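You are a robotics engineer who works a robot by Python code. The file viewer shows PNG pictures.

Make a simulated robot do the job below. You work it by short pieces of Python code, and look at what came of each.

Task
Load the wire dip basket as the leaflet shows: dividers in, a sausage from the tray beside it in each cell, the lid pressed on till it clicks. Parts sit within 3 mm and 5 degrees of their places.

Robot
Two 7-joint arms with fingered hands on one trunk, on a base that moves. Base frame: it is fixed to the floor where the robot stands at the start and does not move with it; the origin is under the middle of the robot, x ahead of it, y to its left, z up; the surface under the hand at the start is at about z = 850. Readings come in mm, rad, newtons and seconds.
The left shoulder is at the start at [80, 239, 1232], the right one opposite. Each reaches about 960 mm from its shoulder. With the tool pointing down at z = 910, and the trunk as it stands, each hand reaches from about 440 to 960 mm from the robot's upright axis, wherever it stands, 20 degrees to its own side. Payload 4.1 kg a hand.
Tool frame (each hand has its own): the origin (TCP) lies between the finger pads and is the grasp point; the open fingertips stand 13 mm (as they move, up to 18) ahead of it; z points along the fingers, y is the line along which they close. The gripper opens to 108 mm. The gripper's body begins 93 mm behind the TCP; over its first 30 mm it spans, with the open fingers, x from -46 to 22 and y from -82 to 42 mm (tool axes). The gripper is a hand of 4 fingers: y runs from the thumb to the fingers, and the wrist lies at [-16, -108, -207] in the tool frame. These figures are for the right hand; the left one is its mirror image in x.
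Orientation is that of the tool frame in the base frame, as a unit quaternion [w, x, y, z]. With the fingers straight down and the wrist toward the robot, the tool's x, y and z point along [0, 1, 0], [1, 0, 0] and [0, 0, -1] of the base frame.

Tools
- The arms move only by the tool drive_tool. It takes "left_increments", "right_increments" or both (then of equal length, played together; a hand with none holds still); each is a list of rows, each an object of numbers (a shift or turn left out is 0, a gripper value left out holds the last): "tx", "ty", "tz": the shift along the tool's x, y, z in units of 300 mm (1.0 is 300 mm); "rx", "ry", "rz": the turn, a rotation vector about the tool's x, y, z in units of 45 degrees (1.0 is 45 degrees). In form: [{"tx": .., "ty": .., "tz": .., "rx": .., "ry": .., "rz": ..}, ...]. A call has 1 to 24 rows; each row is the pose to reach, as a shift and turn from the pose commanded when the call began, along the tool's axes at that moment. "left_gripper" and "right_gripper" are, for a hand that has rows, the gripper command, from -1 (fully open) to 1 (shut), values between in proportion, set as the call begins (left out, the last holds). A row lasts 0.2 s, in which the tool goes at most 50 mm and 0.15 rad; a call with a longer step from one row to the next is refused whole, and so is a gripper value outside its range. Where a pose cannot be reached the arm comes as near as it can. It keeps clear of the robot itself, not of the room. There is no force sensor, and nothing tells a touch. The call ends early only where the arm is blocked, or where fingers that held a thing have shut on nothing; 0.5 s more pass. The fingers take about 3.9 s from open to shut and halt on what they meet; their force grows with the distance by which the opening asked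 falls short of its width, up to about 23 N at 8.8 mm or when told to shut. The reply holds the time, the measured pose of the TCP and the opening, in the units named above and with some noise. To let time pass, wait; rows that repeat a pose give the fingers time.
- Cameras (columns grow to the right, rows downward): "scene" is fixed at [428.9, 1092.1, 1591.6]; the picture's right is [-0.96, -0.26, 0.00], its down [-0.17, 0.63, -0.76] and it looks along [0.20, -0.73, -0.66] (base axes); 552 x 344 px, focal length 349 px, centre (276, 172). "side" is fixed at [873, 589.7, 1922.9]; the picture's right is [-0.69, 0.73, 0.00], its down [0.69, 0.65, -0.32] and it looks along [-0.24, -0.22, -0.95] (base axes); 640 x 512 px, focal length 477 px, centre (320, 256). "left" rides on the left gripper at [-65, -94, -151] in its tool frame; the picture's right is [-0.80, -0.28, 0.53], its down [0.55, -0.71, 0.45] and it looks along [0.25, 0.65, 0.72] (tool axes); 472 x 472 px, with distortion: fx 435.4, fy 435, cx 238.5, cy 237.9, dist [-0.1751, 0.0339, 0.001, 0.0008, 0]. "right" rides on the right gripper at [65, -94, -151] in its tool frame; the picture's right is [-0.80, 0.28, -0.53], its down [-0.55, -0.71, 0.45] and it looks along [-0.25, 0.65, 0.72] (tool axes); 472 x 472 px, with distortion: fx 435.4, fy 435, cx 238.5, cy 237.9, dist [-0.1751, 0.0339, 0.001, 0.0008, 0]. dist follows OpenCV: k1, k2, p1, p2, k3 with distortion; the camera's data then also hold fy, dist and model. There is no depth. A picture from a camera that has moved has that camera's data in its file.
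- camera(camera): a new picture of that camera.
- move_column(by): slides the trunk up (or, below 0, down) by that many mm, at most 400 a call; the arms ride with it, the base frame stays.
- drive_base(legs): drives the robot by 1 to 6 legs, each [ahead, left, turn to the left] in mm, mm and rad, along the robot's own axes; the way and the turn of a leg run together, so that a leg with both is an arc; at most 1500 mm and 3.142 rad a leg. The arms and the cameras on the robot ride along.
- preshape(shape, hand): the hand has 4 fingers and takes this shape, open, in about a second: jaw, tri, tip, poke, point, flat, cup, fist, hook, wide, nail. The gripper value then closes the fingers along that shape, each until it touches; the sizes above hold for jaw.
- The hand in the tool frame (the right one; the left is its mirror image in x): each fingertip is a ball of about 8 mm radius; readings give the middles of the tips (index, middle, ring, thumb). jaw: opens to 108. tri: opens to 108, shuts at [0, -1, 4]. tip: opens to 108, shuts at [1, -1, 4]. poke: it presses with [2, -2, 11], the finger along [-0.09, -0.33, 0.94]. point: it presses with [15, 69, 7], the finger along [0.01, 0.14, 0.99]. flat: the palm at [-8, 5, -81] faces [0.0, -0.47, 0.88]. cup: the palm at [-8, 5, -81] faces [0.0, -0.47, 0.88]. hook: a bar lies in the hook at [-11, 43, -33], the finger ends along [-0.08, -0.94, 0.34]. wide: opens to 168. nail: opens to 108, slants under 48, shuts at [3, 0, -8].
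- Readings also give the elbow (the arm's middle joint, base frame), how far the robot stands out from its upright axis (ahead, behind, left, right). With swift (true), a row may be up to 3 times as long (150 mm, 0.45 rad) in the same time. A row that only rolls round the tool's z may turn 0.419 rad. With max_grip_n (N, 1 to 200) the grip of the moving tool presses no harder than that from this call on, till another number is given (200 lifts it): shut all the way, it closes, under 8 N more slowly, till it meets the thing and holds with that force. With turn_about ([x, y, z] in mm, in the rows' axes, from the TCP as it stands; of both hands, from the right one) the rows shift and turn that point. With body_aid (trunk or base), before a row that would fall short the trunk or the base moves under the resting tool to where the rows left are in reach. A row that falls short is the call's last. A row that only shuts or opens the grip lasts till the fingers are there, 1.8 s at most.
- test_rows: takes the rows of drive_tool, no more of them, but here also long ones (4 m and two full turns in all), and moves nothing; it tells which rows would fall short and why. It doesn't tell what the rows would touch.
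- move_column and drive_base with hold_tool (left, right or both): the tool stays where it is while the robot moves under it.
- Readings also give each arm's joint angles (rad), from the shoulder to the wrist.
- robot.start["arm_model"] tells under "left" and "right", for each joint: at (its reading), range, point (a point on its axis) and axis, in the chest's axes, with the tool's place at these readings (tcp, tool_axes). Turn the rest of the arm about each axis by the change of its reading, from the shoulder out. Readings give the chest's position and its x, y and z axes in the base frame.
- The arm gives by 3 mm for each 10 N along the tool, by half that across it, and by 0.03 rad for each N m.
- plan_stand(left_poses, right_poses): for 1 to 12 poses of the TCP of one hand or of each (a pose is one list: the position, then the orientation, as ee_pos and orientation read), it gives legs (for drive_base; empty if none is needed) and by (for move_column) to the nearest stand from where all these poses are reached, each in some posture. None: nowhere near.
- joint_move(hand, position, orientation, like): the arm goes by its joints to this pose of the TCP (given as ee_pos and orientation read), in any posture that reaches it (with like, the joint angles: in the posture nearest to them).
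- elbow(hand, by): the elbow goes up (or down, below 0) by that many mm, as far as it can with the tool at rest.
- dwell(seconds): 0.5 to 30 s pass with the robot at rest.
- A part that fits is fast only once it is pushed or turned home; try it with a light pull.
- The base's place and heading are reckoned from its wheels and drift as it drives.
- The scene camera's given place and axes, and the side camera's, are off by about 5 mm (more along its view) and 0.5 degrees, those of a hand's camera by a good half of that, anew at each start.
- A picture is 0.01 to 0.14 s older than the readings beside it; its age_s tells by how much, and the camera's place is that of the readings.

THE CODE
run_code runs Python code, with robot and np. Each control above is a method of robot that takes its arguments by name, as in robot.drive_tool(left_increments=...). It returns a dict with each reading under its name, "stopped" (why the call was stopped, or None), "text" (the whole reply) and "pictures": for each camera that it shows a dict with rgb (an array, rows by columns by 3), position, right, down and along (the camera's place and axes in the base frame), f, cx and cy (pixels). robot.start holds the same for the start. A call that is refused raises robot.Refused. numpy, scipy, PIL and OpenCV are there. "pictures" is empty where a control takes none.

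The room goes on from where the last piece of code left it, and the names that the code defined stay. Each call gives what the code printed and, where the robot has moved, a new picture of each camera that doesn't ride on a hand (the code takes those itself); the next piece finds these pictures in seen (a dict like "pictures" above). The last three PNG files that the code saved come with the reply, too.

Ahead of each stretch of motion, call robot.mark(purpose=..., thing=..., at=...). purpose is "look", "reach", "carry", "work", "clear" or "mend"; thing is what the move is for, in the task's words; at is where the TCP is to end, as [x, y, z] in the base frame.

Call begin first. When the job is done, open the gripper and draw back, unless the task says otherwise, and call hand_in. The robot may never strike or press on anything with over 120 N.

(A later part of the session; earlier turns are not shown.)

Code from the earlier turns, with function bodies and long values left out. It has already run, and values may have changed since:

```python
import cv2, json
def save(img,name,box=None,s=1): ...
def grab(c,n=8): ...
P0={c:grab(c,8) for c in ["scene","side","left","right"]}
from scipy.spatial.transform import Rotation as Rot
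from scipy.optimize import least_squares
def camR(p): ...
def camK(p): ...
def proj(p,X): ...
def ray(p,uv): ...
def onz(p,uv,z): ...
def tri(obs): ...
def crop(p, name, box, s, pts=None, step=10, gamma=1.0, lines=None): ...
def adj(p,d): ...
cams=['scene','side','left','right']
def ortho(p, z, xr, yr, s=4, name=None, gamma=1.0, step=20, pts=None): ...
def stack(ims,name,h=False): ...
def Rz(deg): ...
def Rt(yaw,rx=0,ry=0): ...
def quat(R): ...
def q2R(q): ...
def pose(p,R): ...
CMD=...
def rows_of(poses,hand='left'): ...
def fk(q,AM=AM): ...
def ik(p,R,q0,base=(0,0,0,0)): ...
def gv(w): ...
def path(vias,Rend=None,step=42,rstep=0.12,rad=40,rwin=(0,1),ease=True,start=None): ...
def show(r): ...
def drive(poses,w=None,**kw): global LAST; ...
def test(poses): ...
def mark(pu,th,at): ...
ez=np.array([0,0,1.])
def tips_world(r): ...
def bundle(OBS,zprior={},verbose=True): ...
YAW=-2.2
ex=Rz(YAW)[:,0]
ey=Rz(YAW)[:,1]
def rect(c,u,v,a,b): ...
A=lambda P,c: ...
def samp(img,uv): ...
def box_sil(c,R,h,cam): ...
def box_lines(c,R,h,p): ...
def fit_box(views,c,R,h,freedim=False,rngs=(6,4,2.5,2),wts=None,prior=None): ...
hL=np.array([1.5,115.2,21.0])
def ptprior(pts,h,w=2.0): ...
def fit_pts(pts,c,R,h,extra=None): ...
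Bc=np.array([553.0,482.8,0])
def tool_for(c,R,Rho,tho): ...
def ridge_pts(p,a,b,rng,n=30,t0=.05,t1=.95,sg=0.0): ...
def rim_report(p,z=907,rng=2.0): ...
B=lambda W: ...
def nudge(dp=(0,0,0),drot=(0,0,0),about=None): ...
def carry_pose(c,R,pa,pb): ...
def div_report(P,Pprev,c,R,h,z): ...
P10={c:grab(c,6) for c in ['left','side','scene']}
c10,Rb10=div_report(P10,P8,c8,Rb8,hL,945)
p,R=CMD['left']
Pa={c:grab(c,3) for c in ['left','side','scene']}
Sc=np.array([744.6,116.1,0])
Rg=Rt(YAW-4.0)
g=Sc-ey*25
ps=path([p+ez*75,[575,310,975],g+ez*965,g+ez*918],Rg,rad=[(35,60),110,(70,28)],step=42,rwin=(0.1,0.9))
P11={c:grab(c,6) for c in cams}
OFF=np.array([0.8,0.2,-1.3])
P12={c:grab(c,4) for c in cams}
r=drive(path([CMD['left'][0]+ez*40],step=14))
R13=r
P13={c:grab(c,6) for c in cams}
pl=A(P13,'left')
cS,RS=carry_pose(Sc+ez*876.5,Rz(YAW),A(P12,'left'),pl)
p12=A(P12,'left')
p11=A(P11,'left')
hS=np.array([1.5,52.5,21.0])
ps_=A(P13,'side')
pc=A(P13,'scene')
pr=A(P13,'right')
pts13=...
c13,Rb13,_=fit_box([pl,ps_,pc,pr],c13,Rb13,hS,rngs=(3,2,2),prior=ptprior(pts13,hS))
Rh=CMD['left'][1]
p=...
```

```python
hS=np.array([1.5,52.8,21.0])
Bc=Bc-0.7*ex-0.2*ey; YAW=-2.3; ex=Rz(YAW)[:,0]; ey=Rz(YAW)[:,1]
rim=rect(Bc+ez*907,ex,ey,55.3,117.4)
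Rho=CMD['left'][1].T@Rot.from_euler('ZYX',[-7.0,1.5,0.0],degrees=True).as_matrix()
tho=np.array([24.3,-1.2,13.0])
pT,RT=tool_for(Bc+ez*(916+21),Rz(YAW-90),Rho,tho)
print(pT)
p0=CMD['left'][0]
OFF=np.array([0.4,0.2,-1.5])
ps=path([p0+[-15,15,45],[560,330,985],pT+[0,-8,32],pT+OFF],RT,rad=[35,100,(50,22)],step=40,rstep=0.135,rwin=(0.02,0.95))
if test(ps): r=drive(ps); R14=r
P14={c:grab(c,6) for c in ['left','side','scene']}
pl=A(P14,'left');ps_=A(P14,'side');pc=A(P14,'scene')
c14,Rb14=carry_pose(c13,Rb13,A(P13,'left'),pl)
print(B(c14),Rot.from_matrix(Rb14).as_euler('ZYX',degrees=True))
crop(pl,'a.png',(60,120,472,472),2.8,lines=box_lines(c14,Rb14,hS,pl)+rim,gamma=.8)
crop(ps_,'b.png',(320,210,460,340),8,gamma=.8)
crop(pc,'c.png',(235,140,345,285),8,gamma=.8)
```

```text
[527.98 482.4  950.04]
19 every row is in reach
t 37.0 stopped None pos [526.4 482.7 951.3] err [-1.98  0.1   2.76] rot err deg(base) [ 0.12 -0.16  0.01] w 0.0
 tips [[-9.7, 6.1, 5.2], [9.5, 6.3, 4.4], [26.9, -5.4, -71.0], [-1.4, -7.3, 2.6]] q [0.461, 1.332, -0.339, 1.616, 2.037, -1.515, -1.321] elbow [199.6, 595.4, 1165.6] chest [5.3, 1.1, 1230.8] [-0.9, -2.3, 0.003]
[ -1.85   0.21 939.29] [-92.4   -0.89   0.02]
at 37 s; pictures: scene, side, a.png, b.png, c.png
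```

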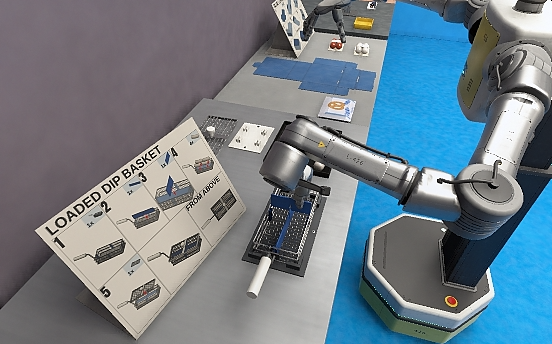

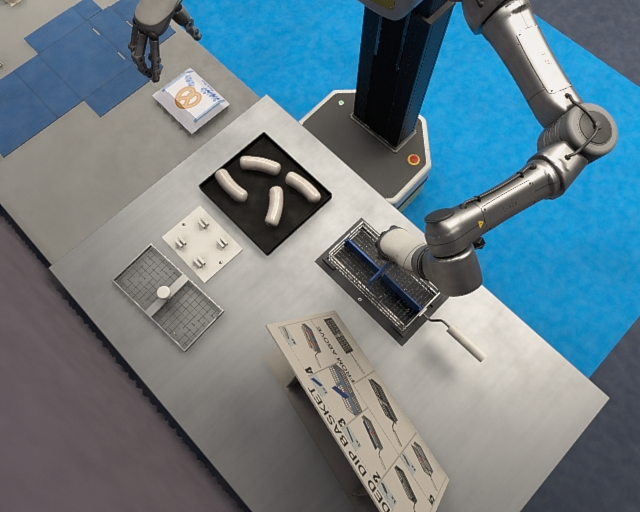

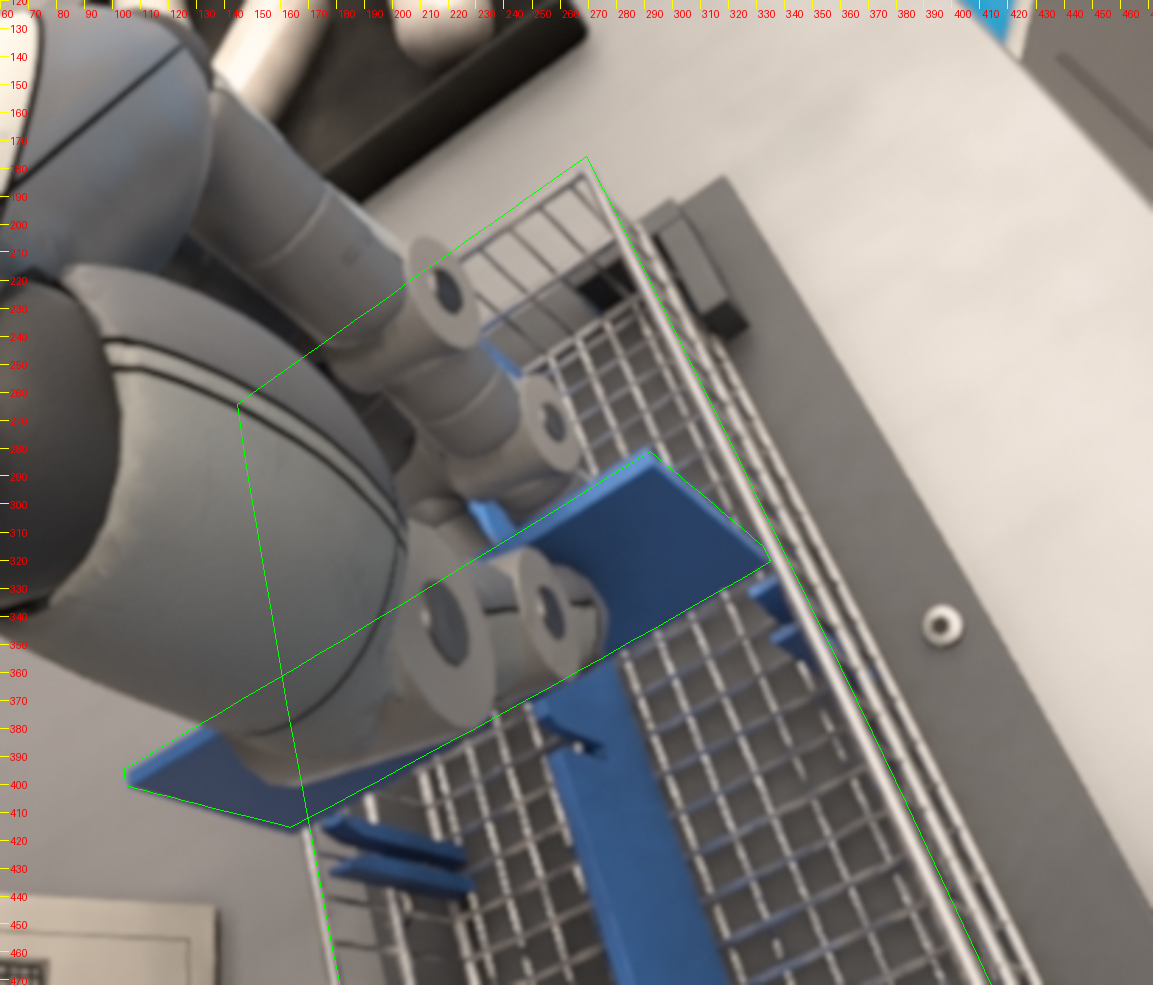

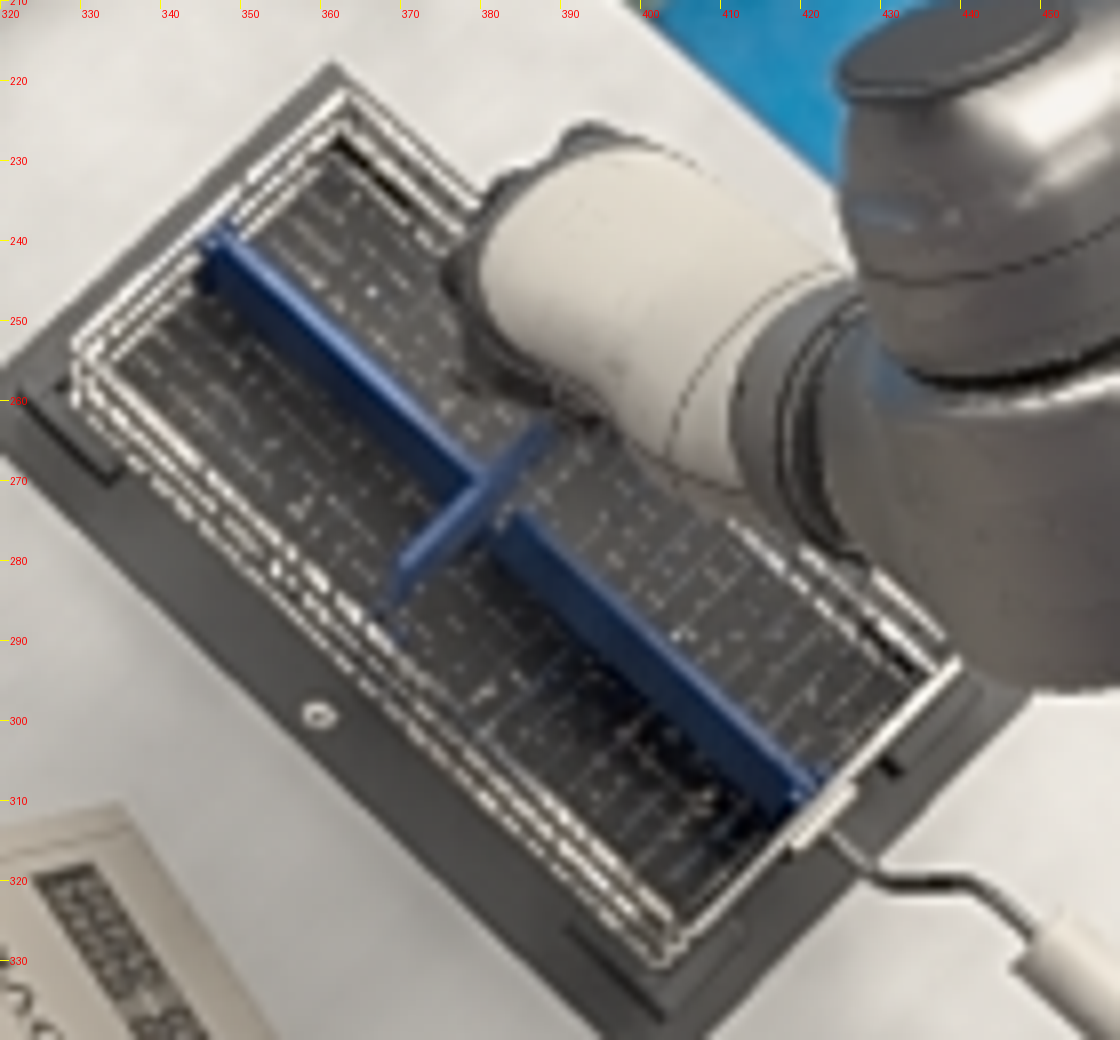

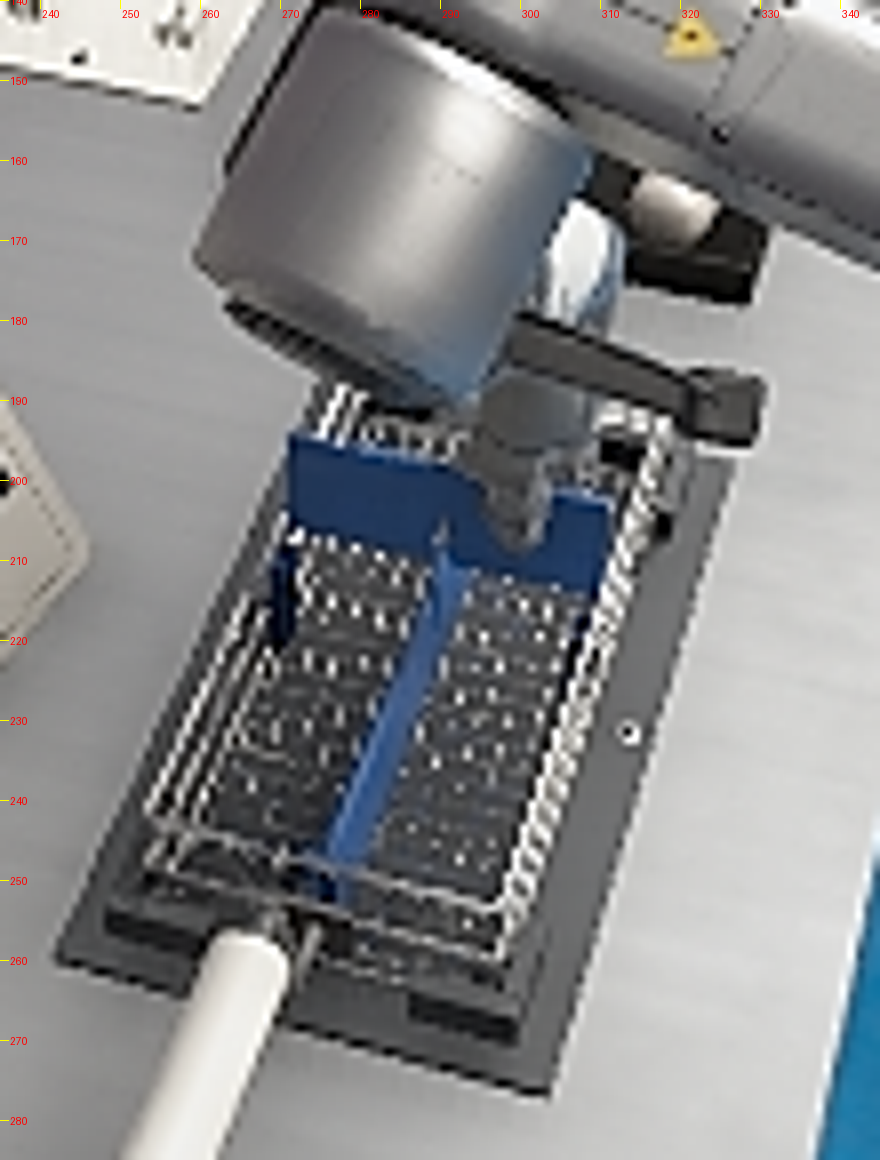

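```python
def shifted(p,d):
    q=dict(p);q['position']=p['position']+Rz(YAW)@np.array(d,float);return q
for nm,p,rg in [('side',ps_,1.6),('scene',pc,1.3),('L',pl,5)]:
    print(nm);rim_report(p,907,rg)
stack([crop(pl,None,(95,375,245,450),8,gamma=.7),crop(pl,None,(235,270,375,400),8,gamma=.7)],'a.png')
stack([ortho(pl,905,(485,620),(450,520),6,gamma=.7,step=10),ortho(ps_,960,(485,620),(450,520),6,gamma=.7,step=10),ortho(A(P13,'side'),905,(485,620),(450,520),6,gamma=.7,step=10)],'b.png',True)
print(Bc)
```

```text
side
   -y 30 median -117.88 at0 -117.89 slope deg 0.03 span -50.0 50.0
   far 29 median 55.81 at0 55.82 slope deg 0.04 span -105.0 105.0
   +y 24 median 116.88 at0 116.89 slope deg -0.01 span -50.0 50.0
   near 11 median -55.01 at0 -55.09 slope deg -0.05 span -105.0 105.0
scene
   far 24 median 55.26 at0 55.26 slope deg 0.01 span -83.0 105.0
   +y 25 median 118.31 at0 118.36 slope deg 0.53 span -50.0 50.0
   near 29 median -55.75 at0 -55.76 slope deg 0.09 span -105.0 105.0
L
   far 4 median 56.28 at0 56.27 slope deg 0.07 span 3.0 25.0
   near 24 median -53.82 at0 -53.8 slope deg 0.18 span -98.0 69.0
[552.29 482.63   0.  ]
at 37 s; pictures: a.png, b.png
```

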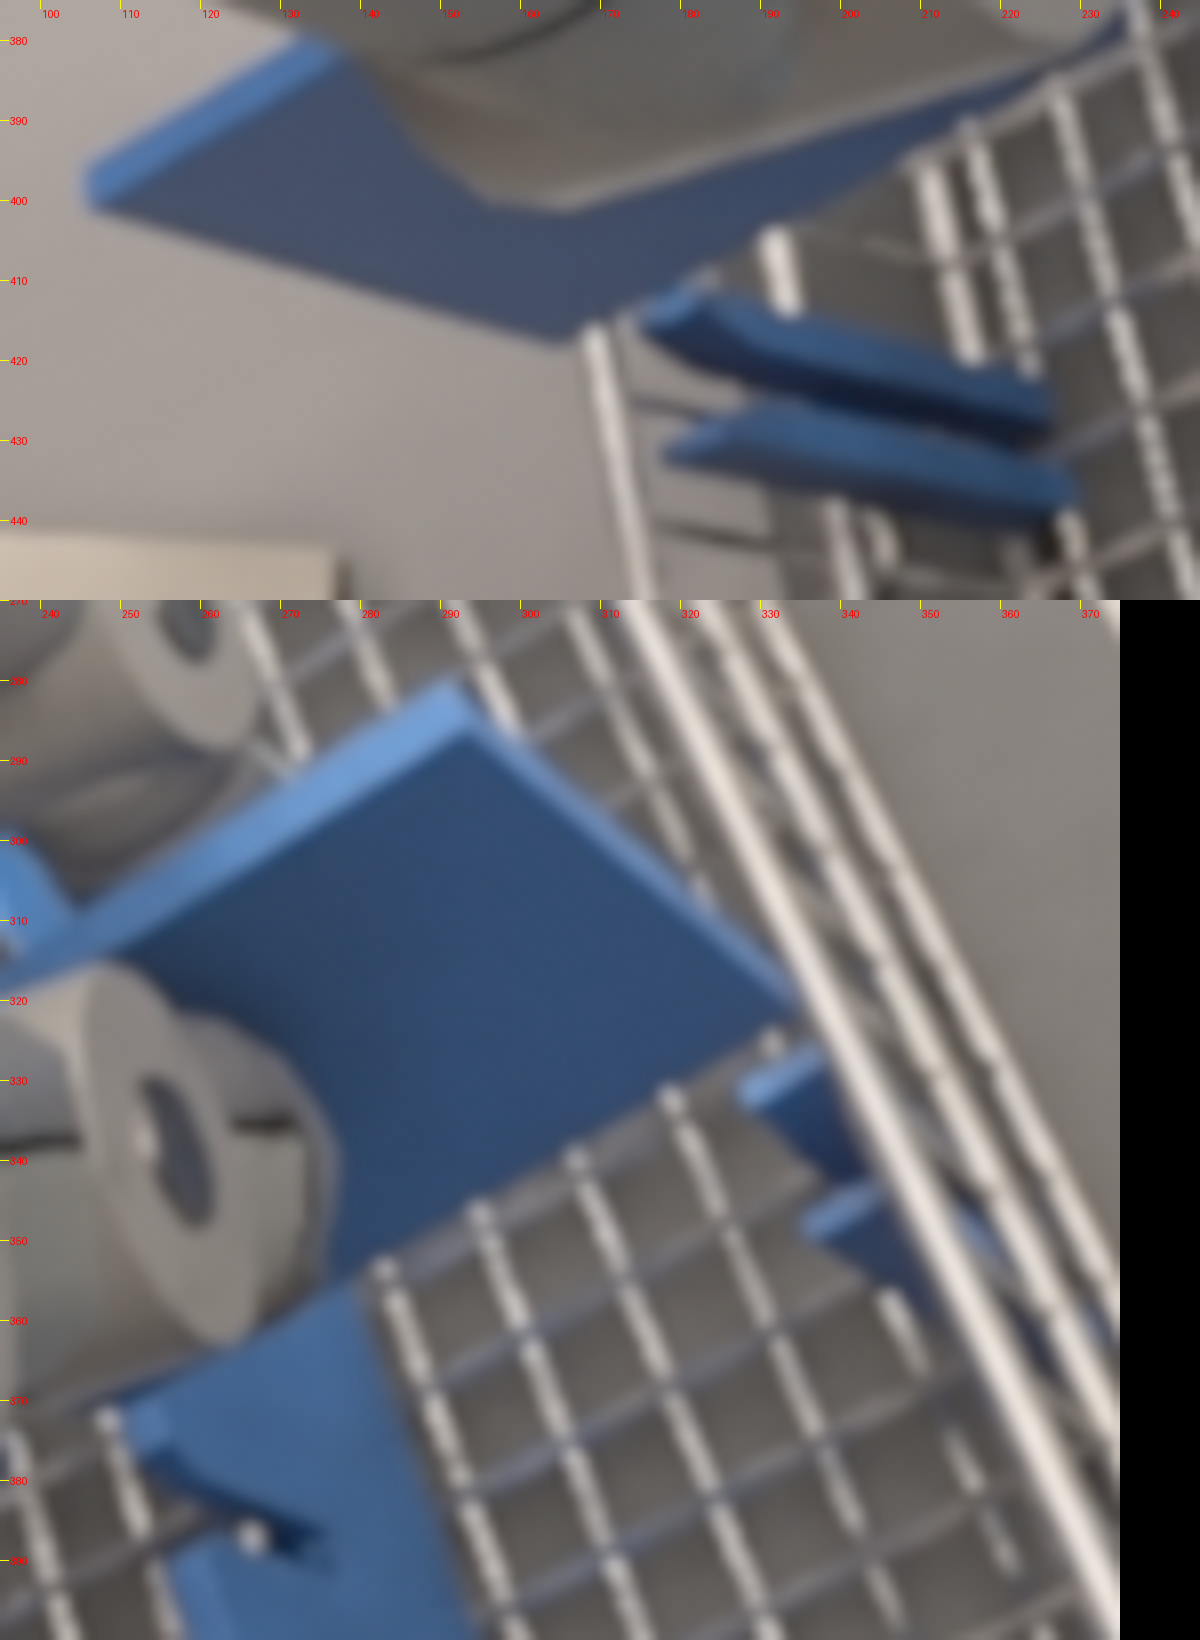

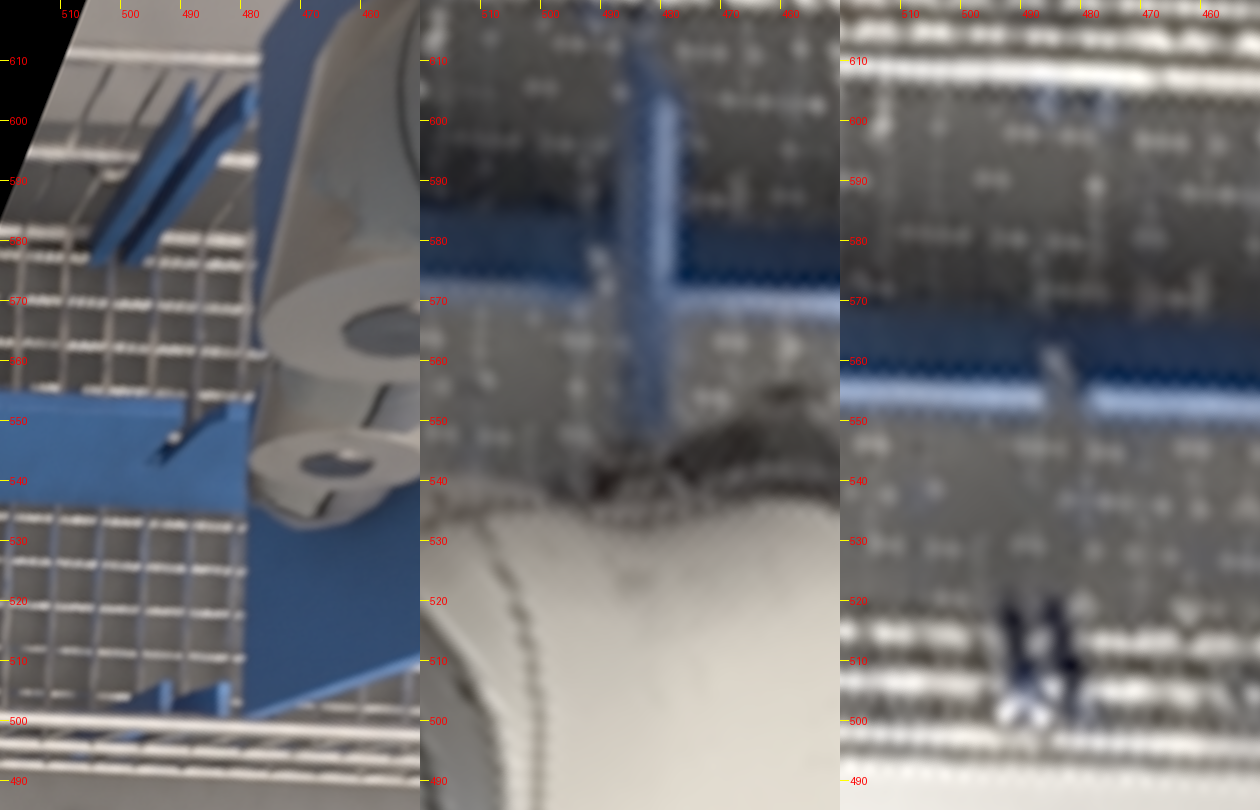

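```python
plr=shifted(pl,(-1.7,-2.4,1.0));psr=shifted(ps_,(-0.4,0.5,0));pcr=shifted(pc,(0.25,-0.4,0))
pts14=[(plr,(1,-1,1),(291.7,279.8)),(plr,(-1,-1,1),(294.3,285.8)),(plr,(-1,-1,-1),(334.5,321.5)),(plr,(-1,1,1),(106,401.5)),(plr,(1,1,1),(105.2,396)),(plr,(-1,1,-1),(164.8,418.7)),
       (psr,(0,1,1),proj(ps_,[605,479,960])[0]),(pcr,(0,1,1),(271,194.2)),(pcr,(0,-1,1),(311.6,202.3))]
c14,Rb14=fit_pts(pts14,c14,Rb14,hS)
def ends(c,R,h): print('bottom ends',B(c+R@(h*[0,1,-1])),B(c+R@(h*[0,-1,-1])),'top',B(c+R@(h*[0,1,1])),B(c+R@(h*[0,-1,1])))
ends(c14,Rb14,hS)
c14,Rb14,_=fit_box([plr,psr,pcr],c14,Rb14,hS,rngs=(3,2,2),prior=ptprior(pts14,hS,1.0))
ends(c14,Rb14,hS)
crop(plr,'a.png',(80,250,400,460),4,lines=box_lines(c14,Rb14,hS,plr)+rim,gamma=.8)
stack([crop(psr,None,(350,240,410,310),10,lines=box_lines(c14,Rb14,hS,psr)),crop(pcr,None,(260,180,325,240),12,lines=box_lines(c14,Rb14,hS,pcr)+rim)],'c.png',True)
```

```text
c [549.44 480.1  938.56] zyx [-91.17   0.93   0.46] res [-0.1  0.2 -0.1 -0.1 -0.  -0.1  0.   0.1  0.3 -0.1 -0.1  0.1  0.5 -1.1  0.1 -0.3 -0.2  0.6]
bottom ends [ 50.2   -1.26 917.99] [-55.37  -3.33 917.14] top [ 49.88  -1.95 959.98] [-55.7   -4.02 959.14]
n [35, 20, 49] medres 0.18 c [549.31 480.11 938.67] zyx [-91.28   1.05   0.33] dims [  3.  105.6  42. ]
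bottom ends [ 50.03  -1.31 917.97] [-55.56  -3.18 917.37] top [ 49.8   -2.09 959.96] [-55.78  -3.95 959.36]
at 37 s; pictures: a.png, c.png
```

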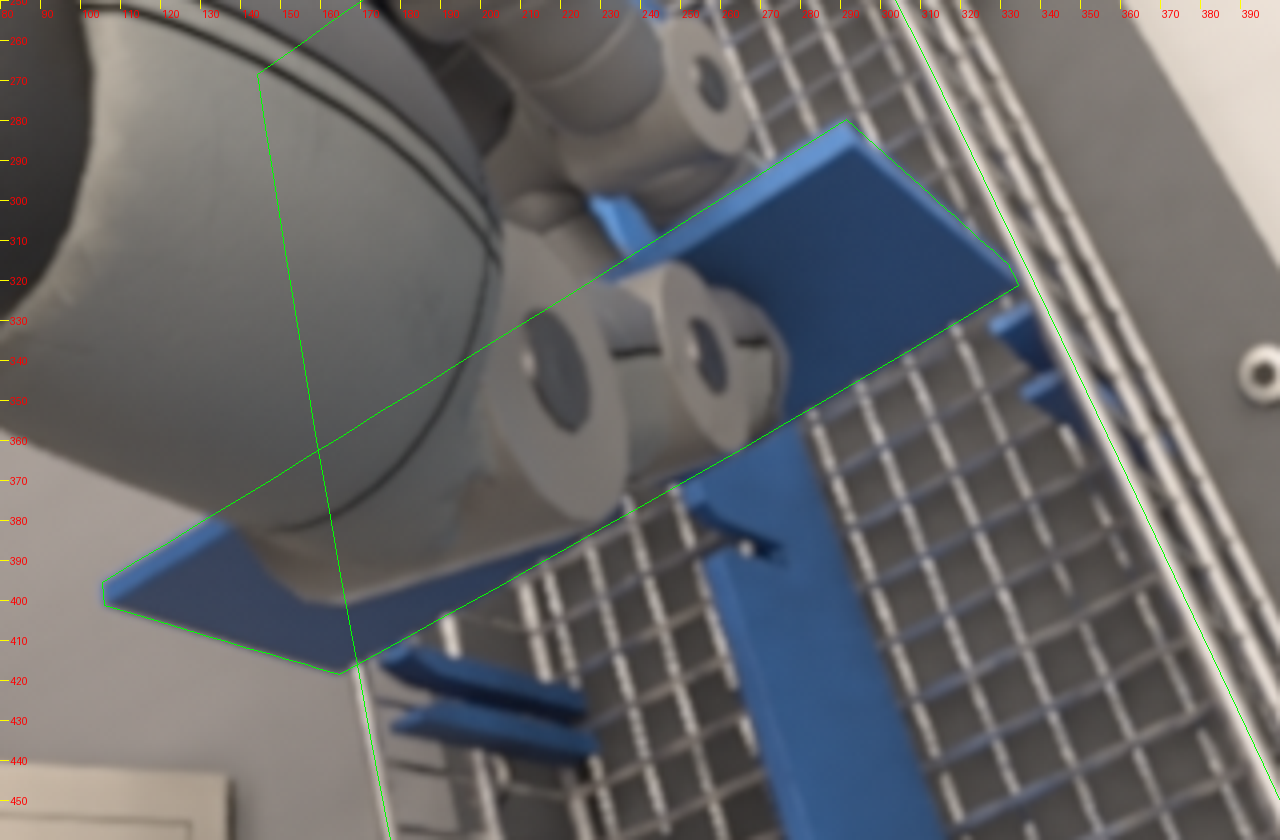

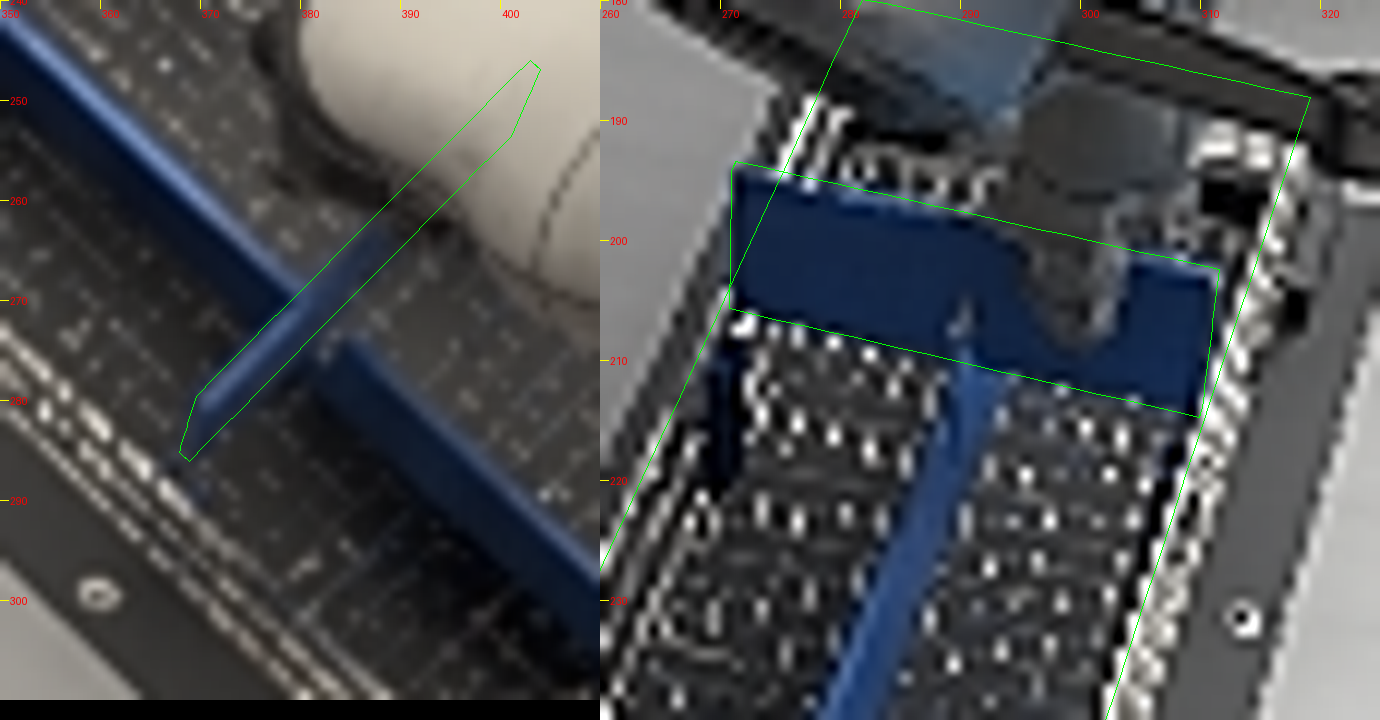

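```python
p,R=nudge(2.8*ex+2.2*ey-7.5*ez,-1.0*ez-1.0*ex+0.3*ey,Bc+ez*918-2.8*ex-2.2*ey)
r=drive(path([p],R,step=5)); R15=r
P15={c:grab(c,6) for c in ['left','side','scene']}
def reg_left(pref,pnew,feats,half=7):
    # feats: (u,v,z) in the registered reference view; patches are warped by the plane z
    gr=pref['rgb'].astype(np.float32);out=[];W=[]
    for u,v,z in feats:
        X0=onz(pref,(u,v),z); s=2.5
        def patch(p,h):
            k=np.arange(-int(h*s),int(h*s)+1)/s;XX,YY=np.meshgrid(k,k,indexing='ij')
            uv=proj(p,X0+np.c_[XX.ravel(),YY.ravel(),0*XX.ravel()])-.5
            return cv2.remap(p['rgb'].astype(np.float32),uv[:,0].reshape(XX.shape).astype(np.float32),uv[:,1].reshape(XX.shape).astype(np.float32),cv2.INTER_CUBIC)
        a=patch(pref,half);b=patch(pnew,half+4)
        m=cv2.matchTemplate(b,a,cv2.TM_CCOEFF_NORMED);i,j=np.unravel_index(m.argmax(),m.shape)
        if 0<i<m.shape[0]-1 and 0<j<m.shape[1]-1 and m.max()>.7:
            di=.5*(m[i-1,j]-m[i+1,j])/(m[i-1,j]-2*m[i,j]+m[i+1,j]);dj=.5*(m[i,j-1]-m[i,j+1])/(m[i,j-1]-2*m[i,j]+m[i,j+1])
            d=(np.array([i+di,j+dj])-(m.shape[0]-1)/2)/s
            W.append(X0);out.append(proj(pnew,X0+np.r_[d,0])[0])
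    W=np.array(W);out=np.array(out)
    s=least_squares(lambda x:np.r_[(proj(adj(pnew,x),W)-out).ravel()/.4,x[:3]/3,x[3:]/.002],np.zeros(6),loss='soft_l1',x_scale=[1,1,1,.002,.002,.002])
    q=adj(pnew,s.x);print('reg',len(W),'shift',q['position']-pnew['position'],'res',abs(s.fun).max().round(1));return q
FE=[(331,333,905),(338,346,905),(180,415,905),(183,430,905),(396,343,857),(318,184,853),(268,181,907),(322,234,860),(136,444,855),(330,410,858.5),(250,440,858.5)]
pl15=reg_left(plr,shifted(A(P15,'left'),(-1.7,-2.4,1.0)),FE)
def fitS(P,plx,plprev,c,R):
    psx=shifted(A(P,'side'),(-0.4,0.5,0));pcx=shifted(A(P,'scene'),(0.25,-0.4,0))
    c,R=carry_pose(c,R,plprev,plx);print('rigid');ends(c,R,hS);cr,Rr=c,R
    c,R,_=fit_box([plx,psx,pcx],c,R,hS,rngs=(4,3,2,2));ends(c,R,hS)
    crop(plx,'a.png',(80,250,400,460),4,lines=box_lines(cr,Rr,hS,plx)+rim,gamma=.7)
    stack([crop(psx,None,(350,240,410,310),10,gamma=.7),crop(pcx,None,(260,180,325,240),12,lines=box_lines(c,R,hS,pcx),gamma=.7)],'c.png',True)
    return c,R
c15,Rb15=fitS(P15,pl15,plr,c14,Rb14)
```

```text
t 38.0 stopped None pos [529.  485.5 943.7] err [-2.49 -0.08  2.58] rot err deg(base) [0.2  0.08 0.09] w 0.0
 tips [[-9.7, 6.1, 5.2], [9.5, 6.3, 4.4], [26.9, -5.4, -71.0], [-1.4, -7.3, 2.6]] q [0.48, 1.306, -0.349, 1.564, 2.033, -1.546, -1.358] elbow [204.1, 594.5, 1156.2] chest [5.1, 1.0, 1230.8] [-0.9, -2.3, 0.003]
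reg 10 shift [-0.36 -1.13  0.86] res 1.8
rigid
bottom ends [ 53.37   0.55 909.59] [-52.23   0.4  909.81] top [ 53.46   0.29 951.59] [-52.14   0.14 951.81]
n [34, 20, 51] medres 0.17 c [552.61 483.27 931.07] zyx [-92.52   0.64  -0.77] dims [  3.  105.6  42. ]
bottom ends [ 52.81   0.7  909.36] [-52.78   1.09 910.79] top [ 53.37   0.22 951.36] [-52.22   0.62 952.78]
at 38 s; pictures: scene, side, a.png, c.png
```

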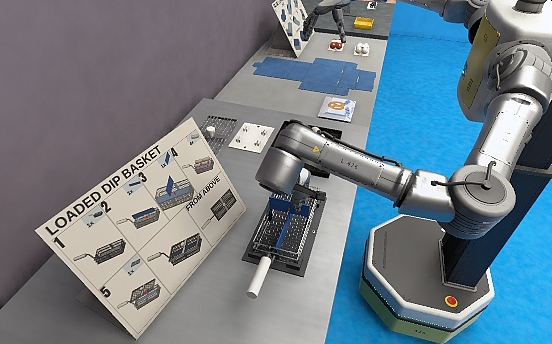

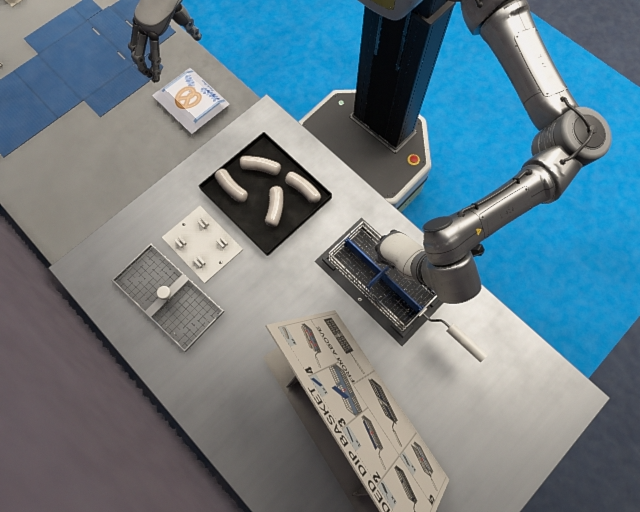

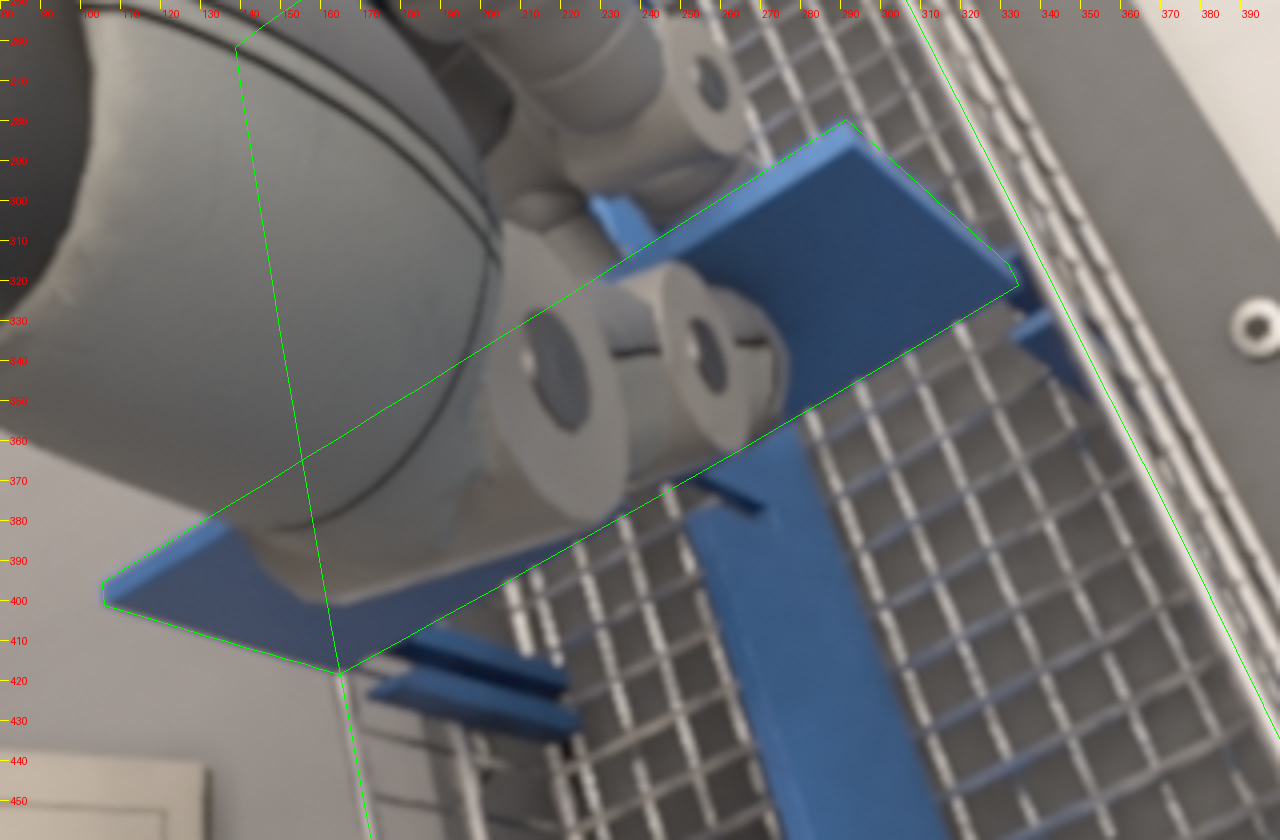

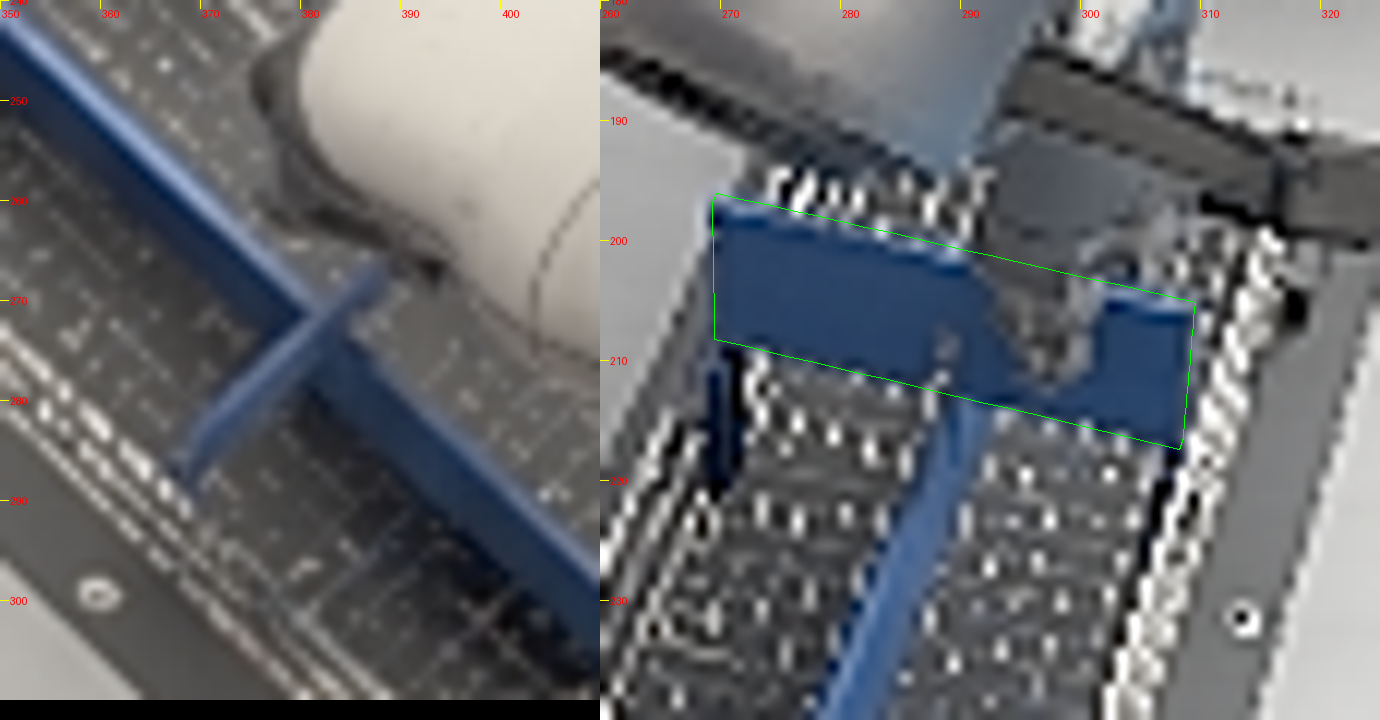

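```python
p,R=nudge(-0.3*ex-0.6*ey)
r=drive([(p-2*ez,R),(p-5*ez,R),(p-9*ez,R),(p-13*ez,R),(p-17*ez,R)]); R16=r
P16={c:grab(c,6) for c in ['left','side','scene']}
FE2=[(338,346,905),(183,431,905),(396,343,857),(318,184,853),(268,181,907),(322,234,860),(136,444,855),(330,410,858.5),(250,440,858.5)]
pl16=reg_left(plr,shifted(A(P16,'left'),(-1.7,-2.8,1.3)),FE2)
c16,Rb16=fitS(P16,pl16,plr,c14,Rb14)
```

```text
t 39.5 stopped None pos [531.5 484.7 925.8] err [ 0.33 -0.29  1.68] rot err deg(base) [0.09 0.08 0.09] w 0.0
 tips [[-9.7, 6.1, 5.2], [9.5, 6.3, 4.4], [26.9, -5.4, -71.0], [-1.4, -7.3, 2.6]] q [0.468, 1.281, -0.36, 1.552, 2.011, -1.532, -1.375] elbow [205.3, 590.9, 1148.4] chest [5.4, 1.1, 1230.8] [-0.9, -2.3, 0.003]
reg 8 shift [ 0.25 -0.17  0.57] res 2.5
rigid
bottom ends [ 54.07   0.27 891.44] [-51.53   0.04 891.81] top [ 54.22   0.03 933.44] [-51.38  -0.2  933.81]
n [27, 16, 49] medres 0.18 c [553.54 482.06 912.05] zyx [-92.03  -1.62  -0.74] dims [  3.  105.6  42. ]
bottom ends [ 53.8   -0.88 890.38] [-51.79  -1.34 891.74] top [ 54.34   0.31 932.36] [-51.25  -0.15 933.72]
at 40 s; pictures: scene, side, a.png, c.png
```

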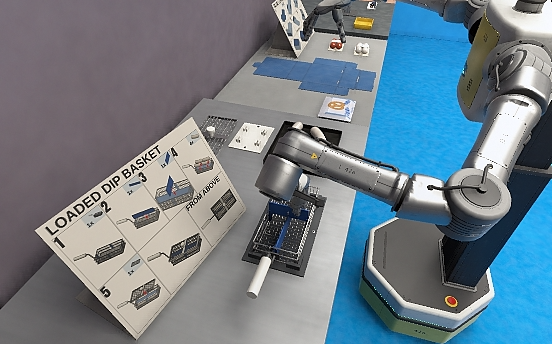

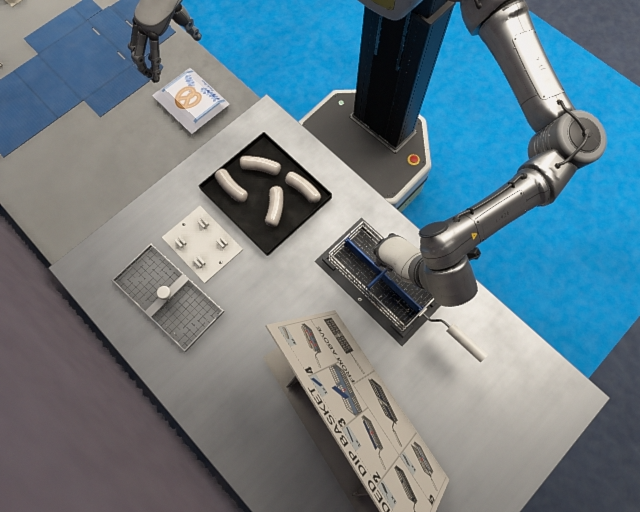

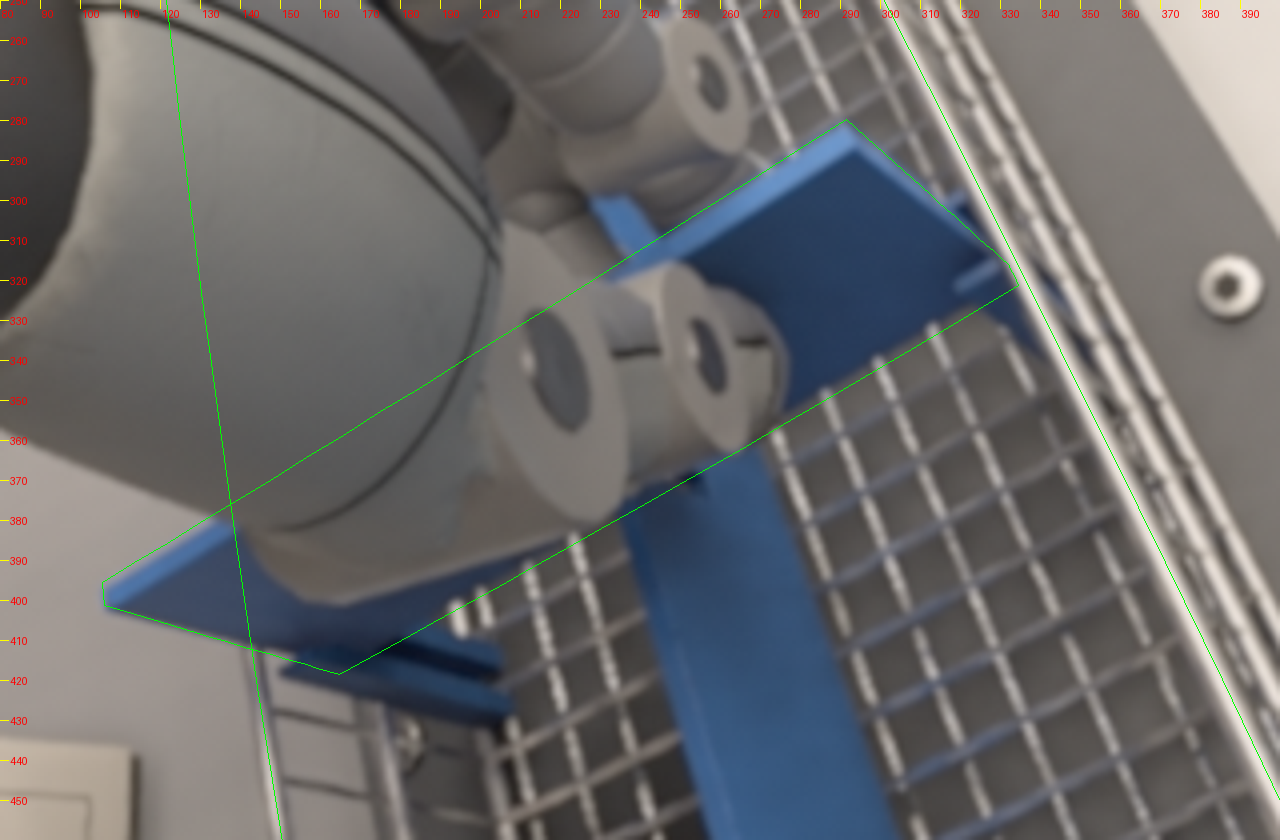

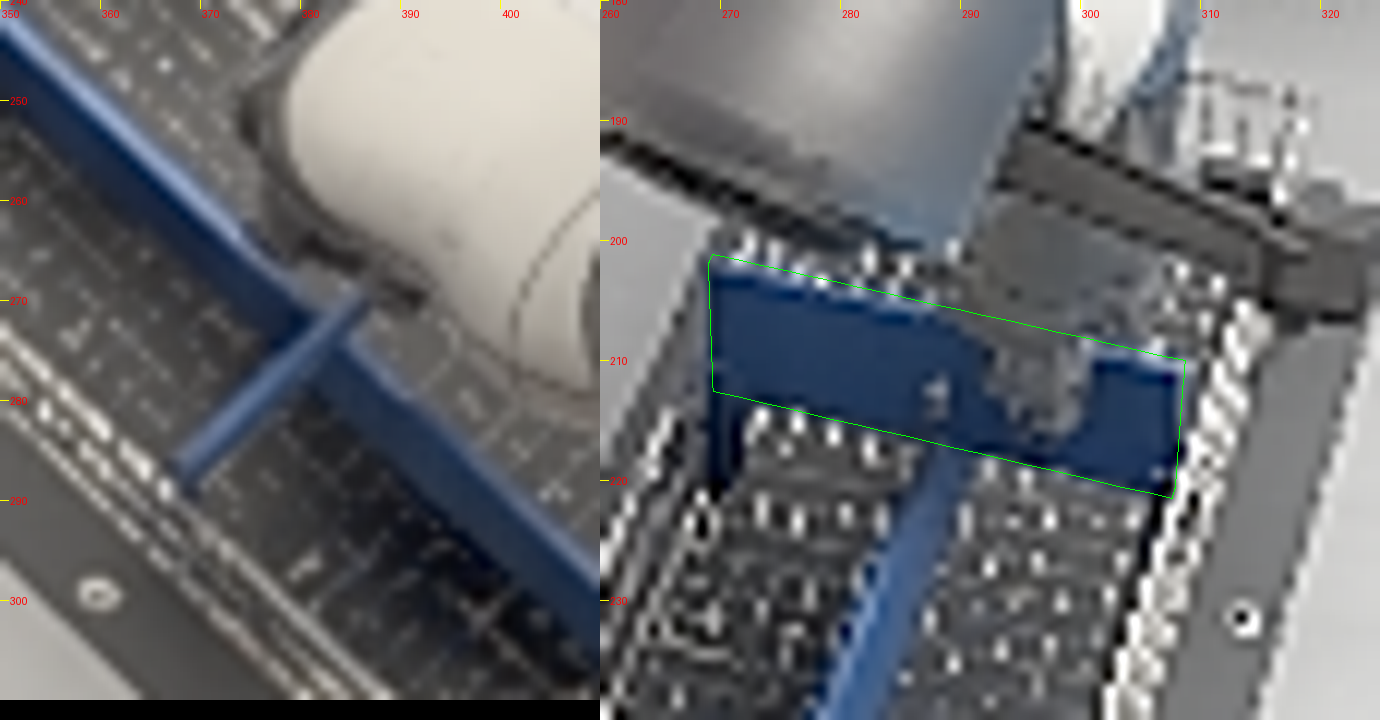

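```python
p,R=nudge(-0.8*ex-0.3*ey)
r=drive([(p-d*ez,R) for d in (3,8,14,20,25,29,32)]); R17=r
P17={c:grab(c,6) for c in ['left','side','scene']}
pl17=reg_left(plr,shifted(A(P17,'left'),(-1.7,-2.8,1.3)),FE2)
c17,Rb17=fitS(P17,pl17,pl16,c16,Rb16)
rim_report(A(P17,'side'),907,1.6)
```

```text
t 41.4 stopped None pos [530.8 485.3 894. ] err [0.44 0.57 1.88] rot err deg(base) [ 0.2   0.07 -0.14] w 0.0
 tips [[-9.7, 6.1, 5.2], [9.5, 6.3, 4.4], [26.9, -5.4, -71.0], [-1.4, -7.3, 2.6]] q [0.445, 1.244, -0.377, 1.527, 1.972, -1.51, -1.412] elbow [206.3, 589.8, 1133.4] chest [5.4, 1.2, 1230.8] [-0.9, -2.3, 0.003]
reg 7 shift [-0.61 -2.34  1.99] res 6.4
rigid
bottom ends [ 52.85  -1.86 859.09] [-52.74  -2.66 860.16] top [ 53.27  -0.87 901.08] [-52.33  -1.67 902.14]
n [9, 13, 24] medres 0.1 c [554.21 480.89 880.29] zyx [-90.76   0.66   1.71] dims [  3.  105.6  42. ]
bottom ends [ 55.37   0.   860.88] [-50.15  -2.8  857.72] top [ 54.12  -0.52 902.86] [-51.39  -3.32 899.7 ]
   -y 30 median -116.61 at0 -116.58 slope deg -0.07 span -50.0 50.0
   far 30 median 56.08 at0 56.13 slope deg 0.12 span -105.0 105.0
   +y 23 median 118.15 at0 118.18 slope deg -0.01 span -26.0 50.0
   near 9 median -54.86 at0 -54.75 slope deg 0.08 span -105.0 -47.0
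at 41 s; pictures: scene, side, a.png, c.png
```

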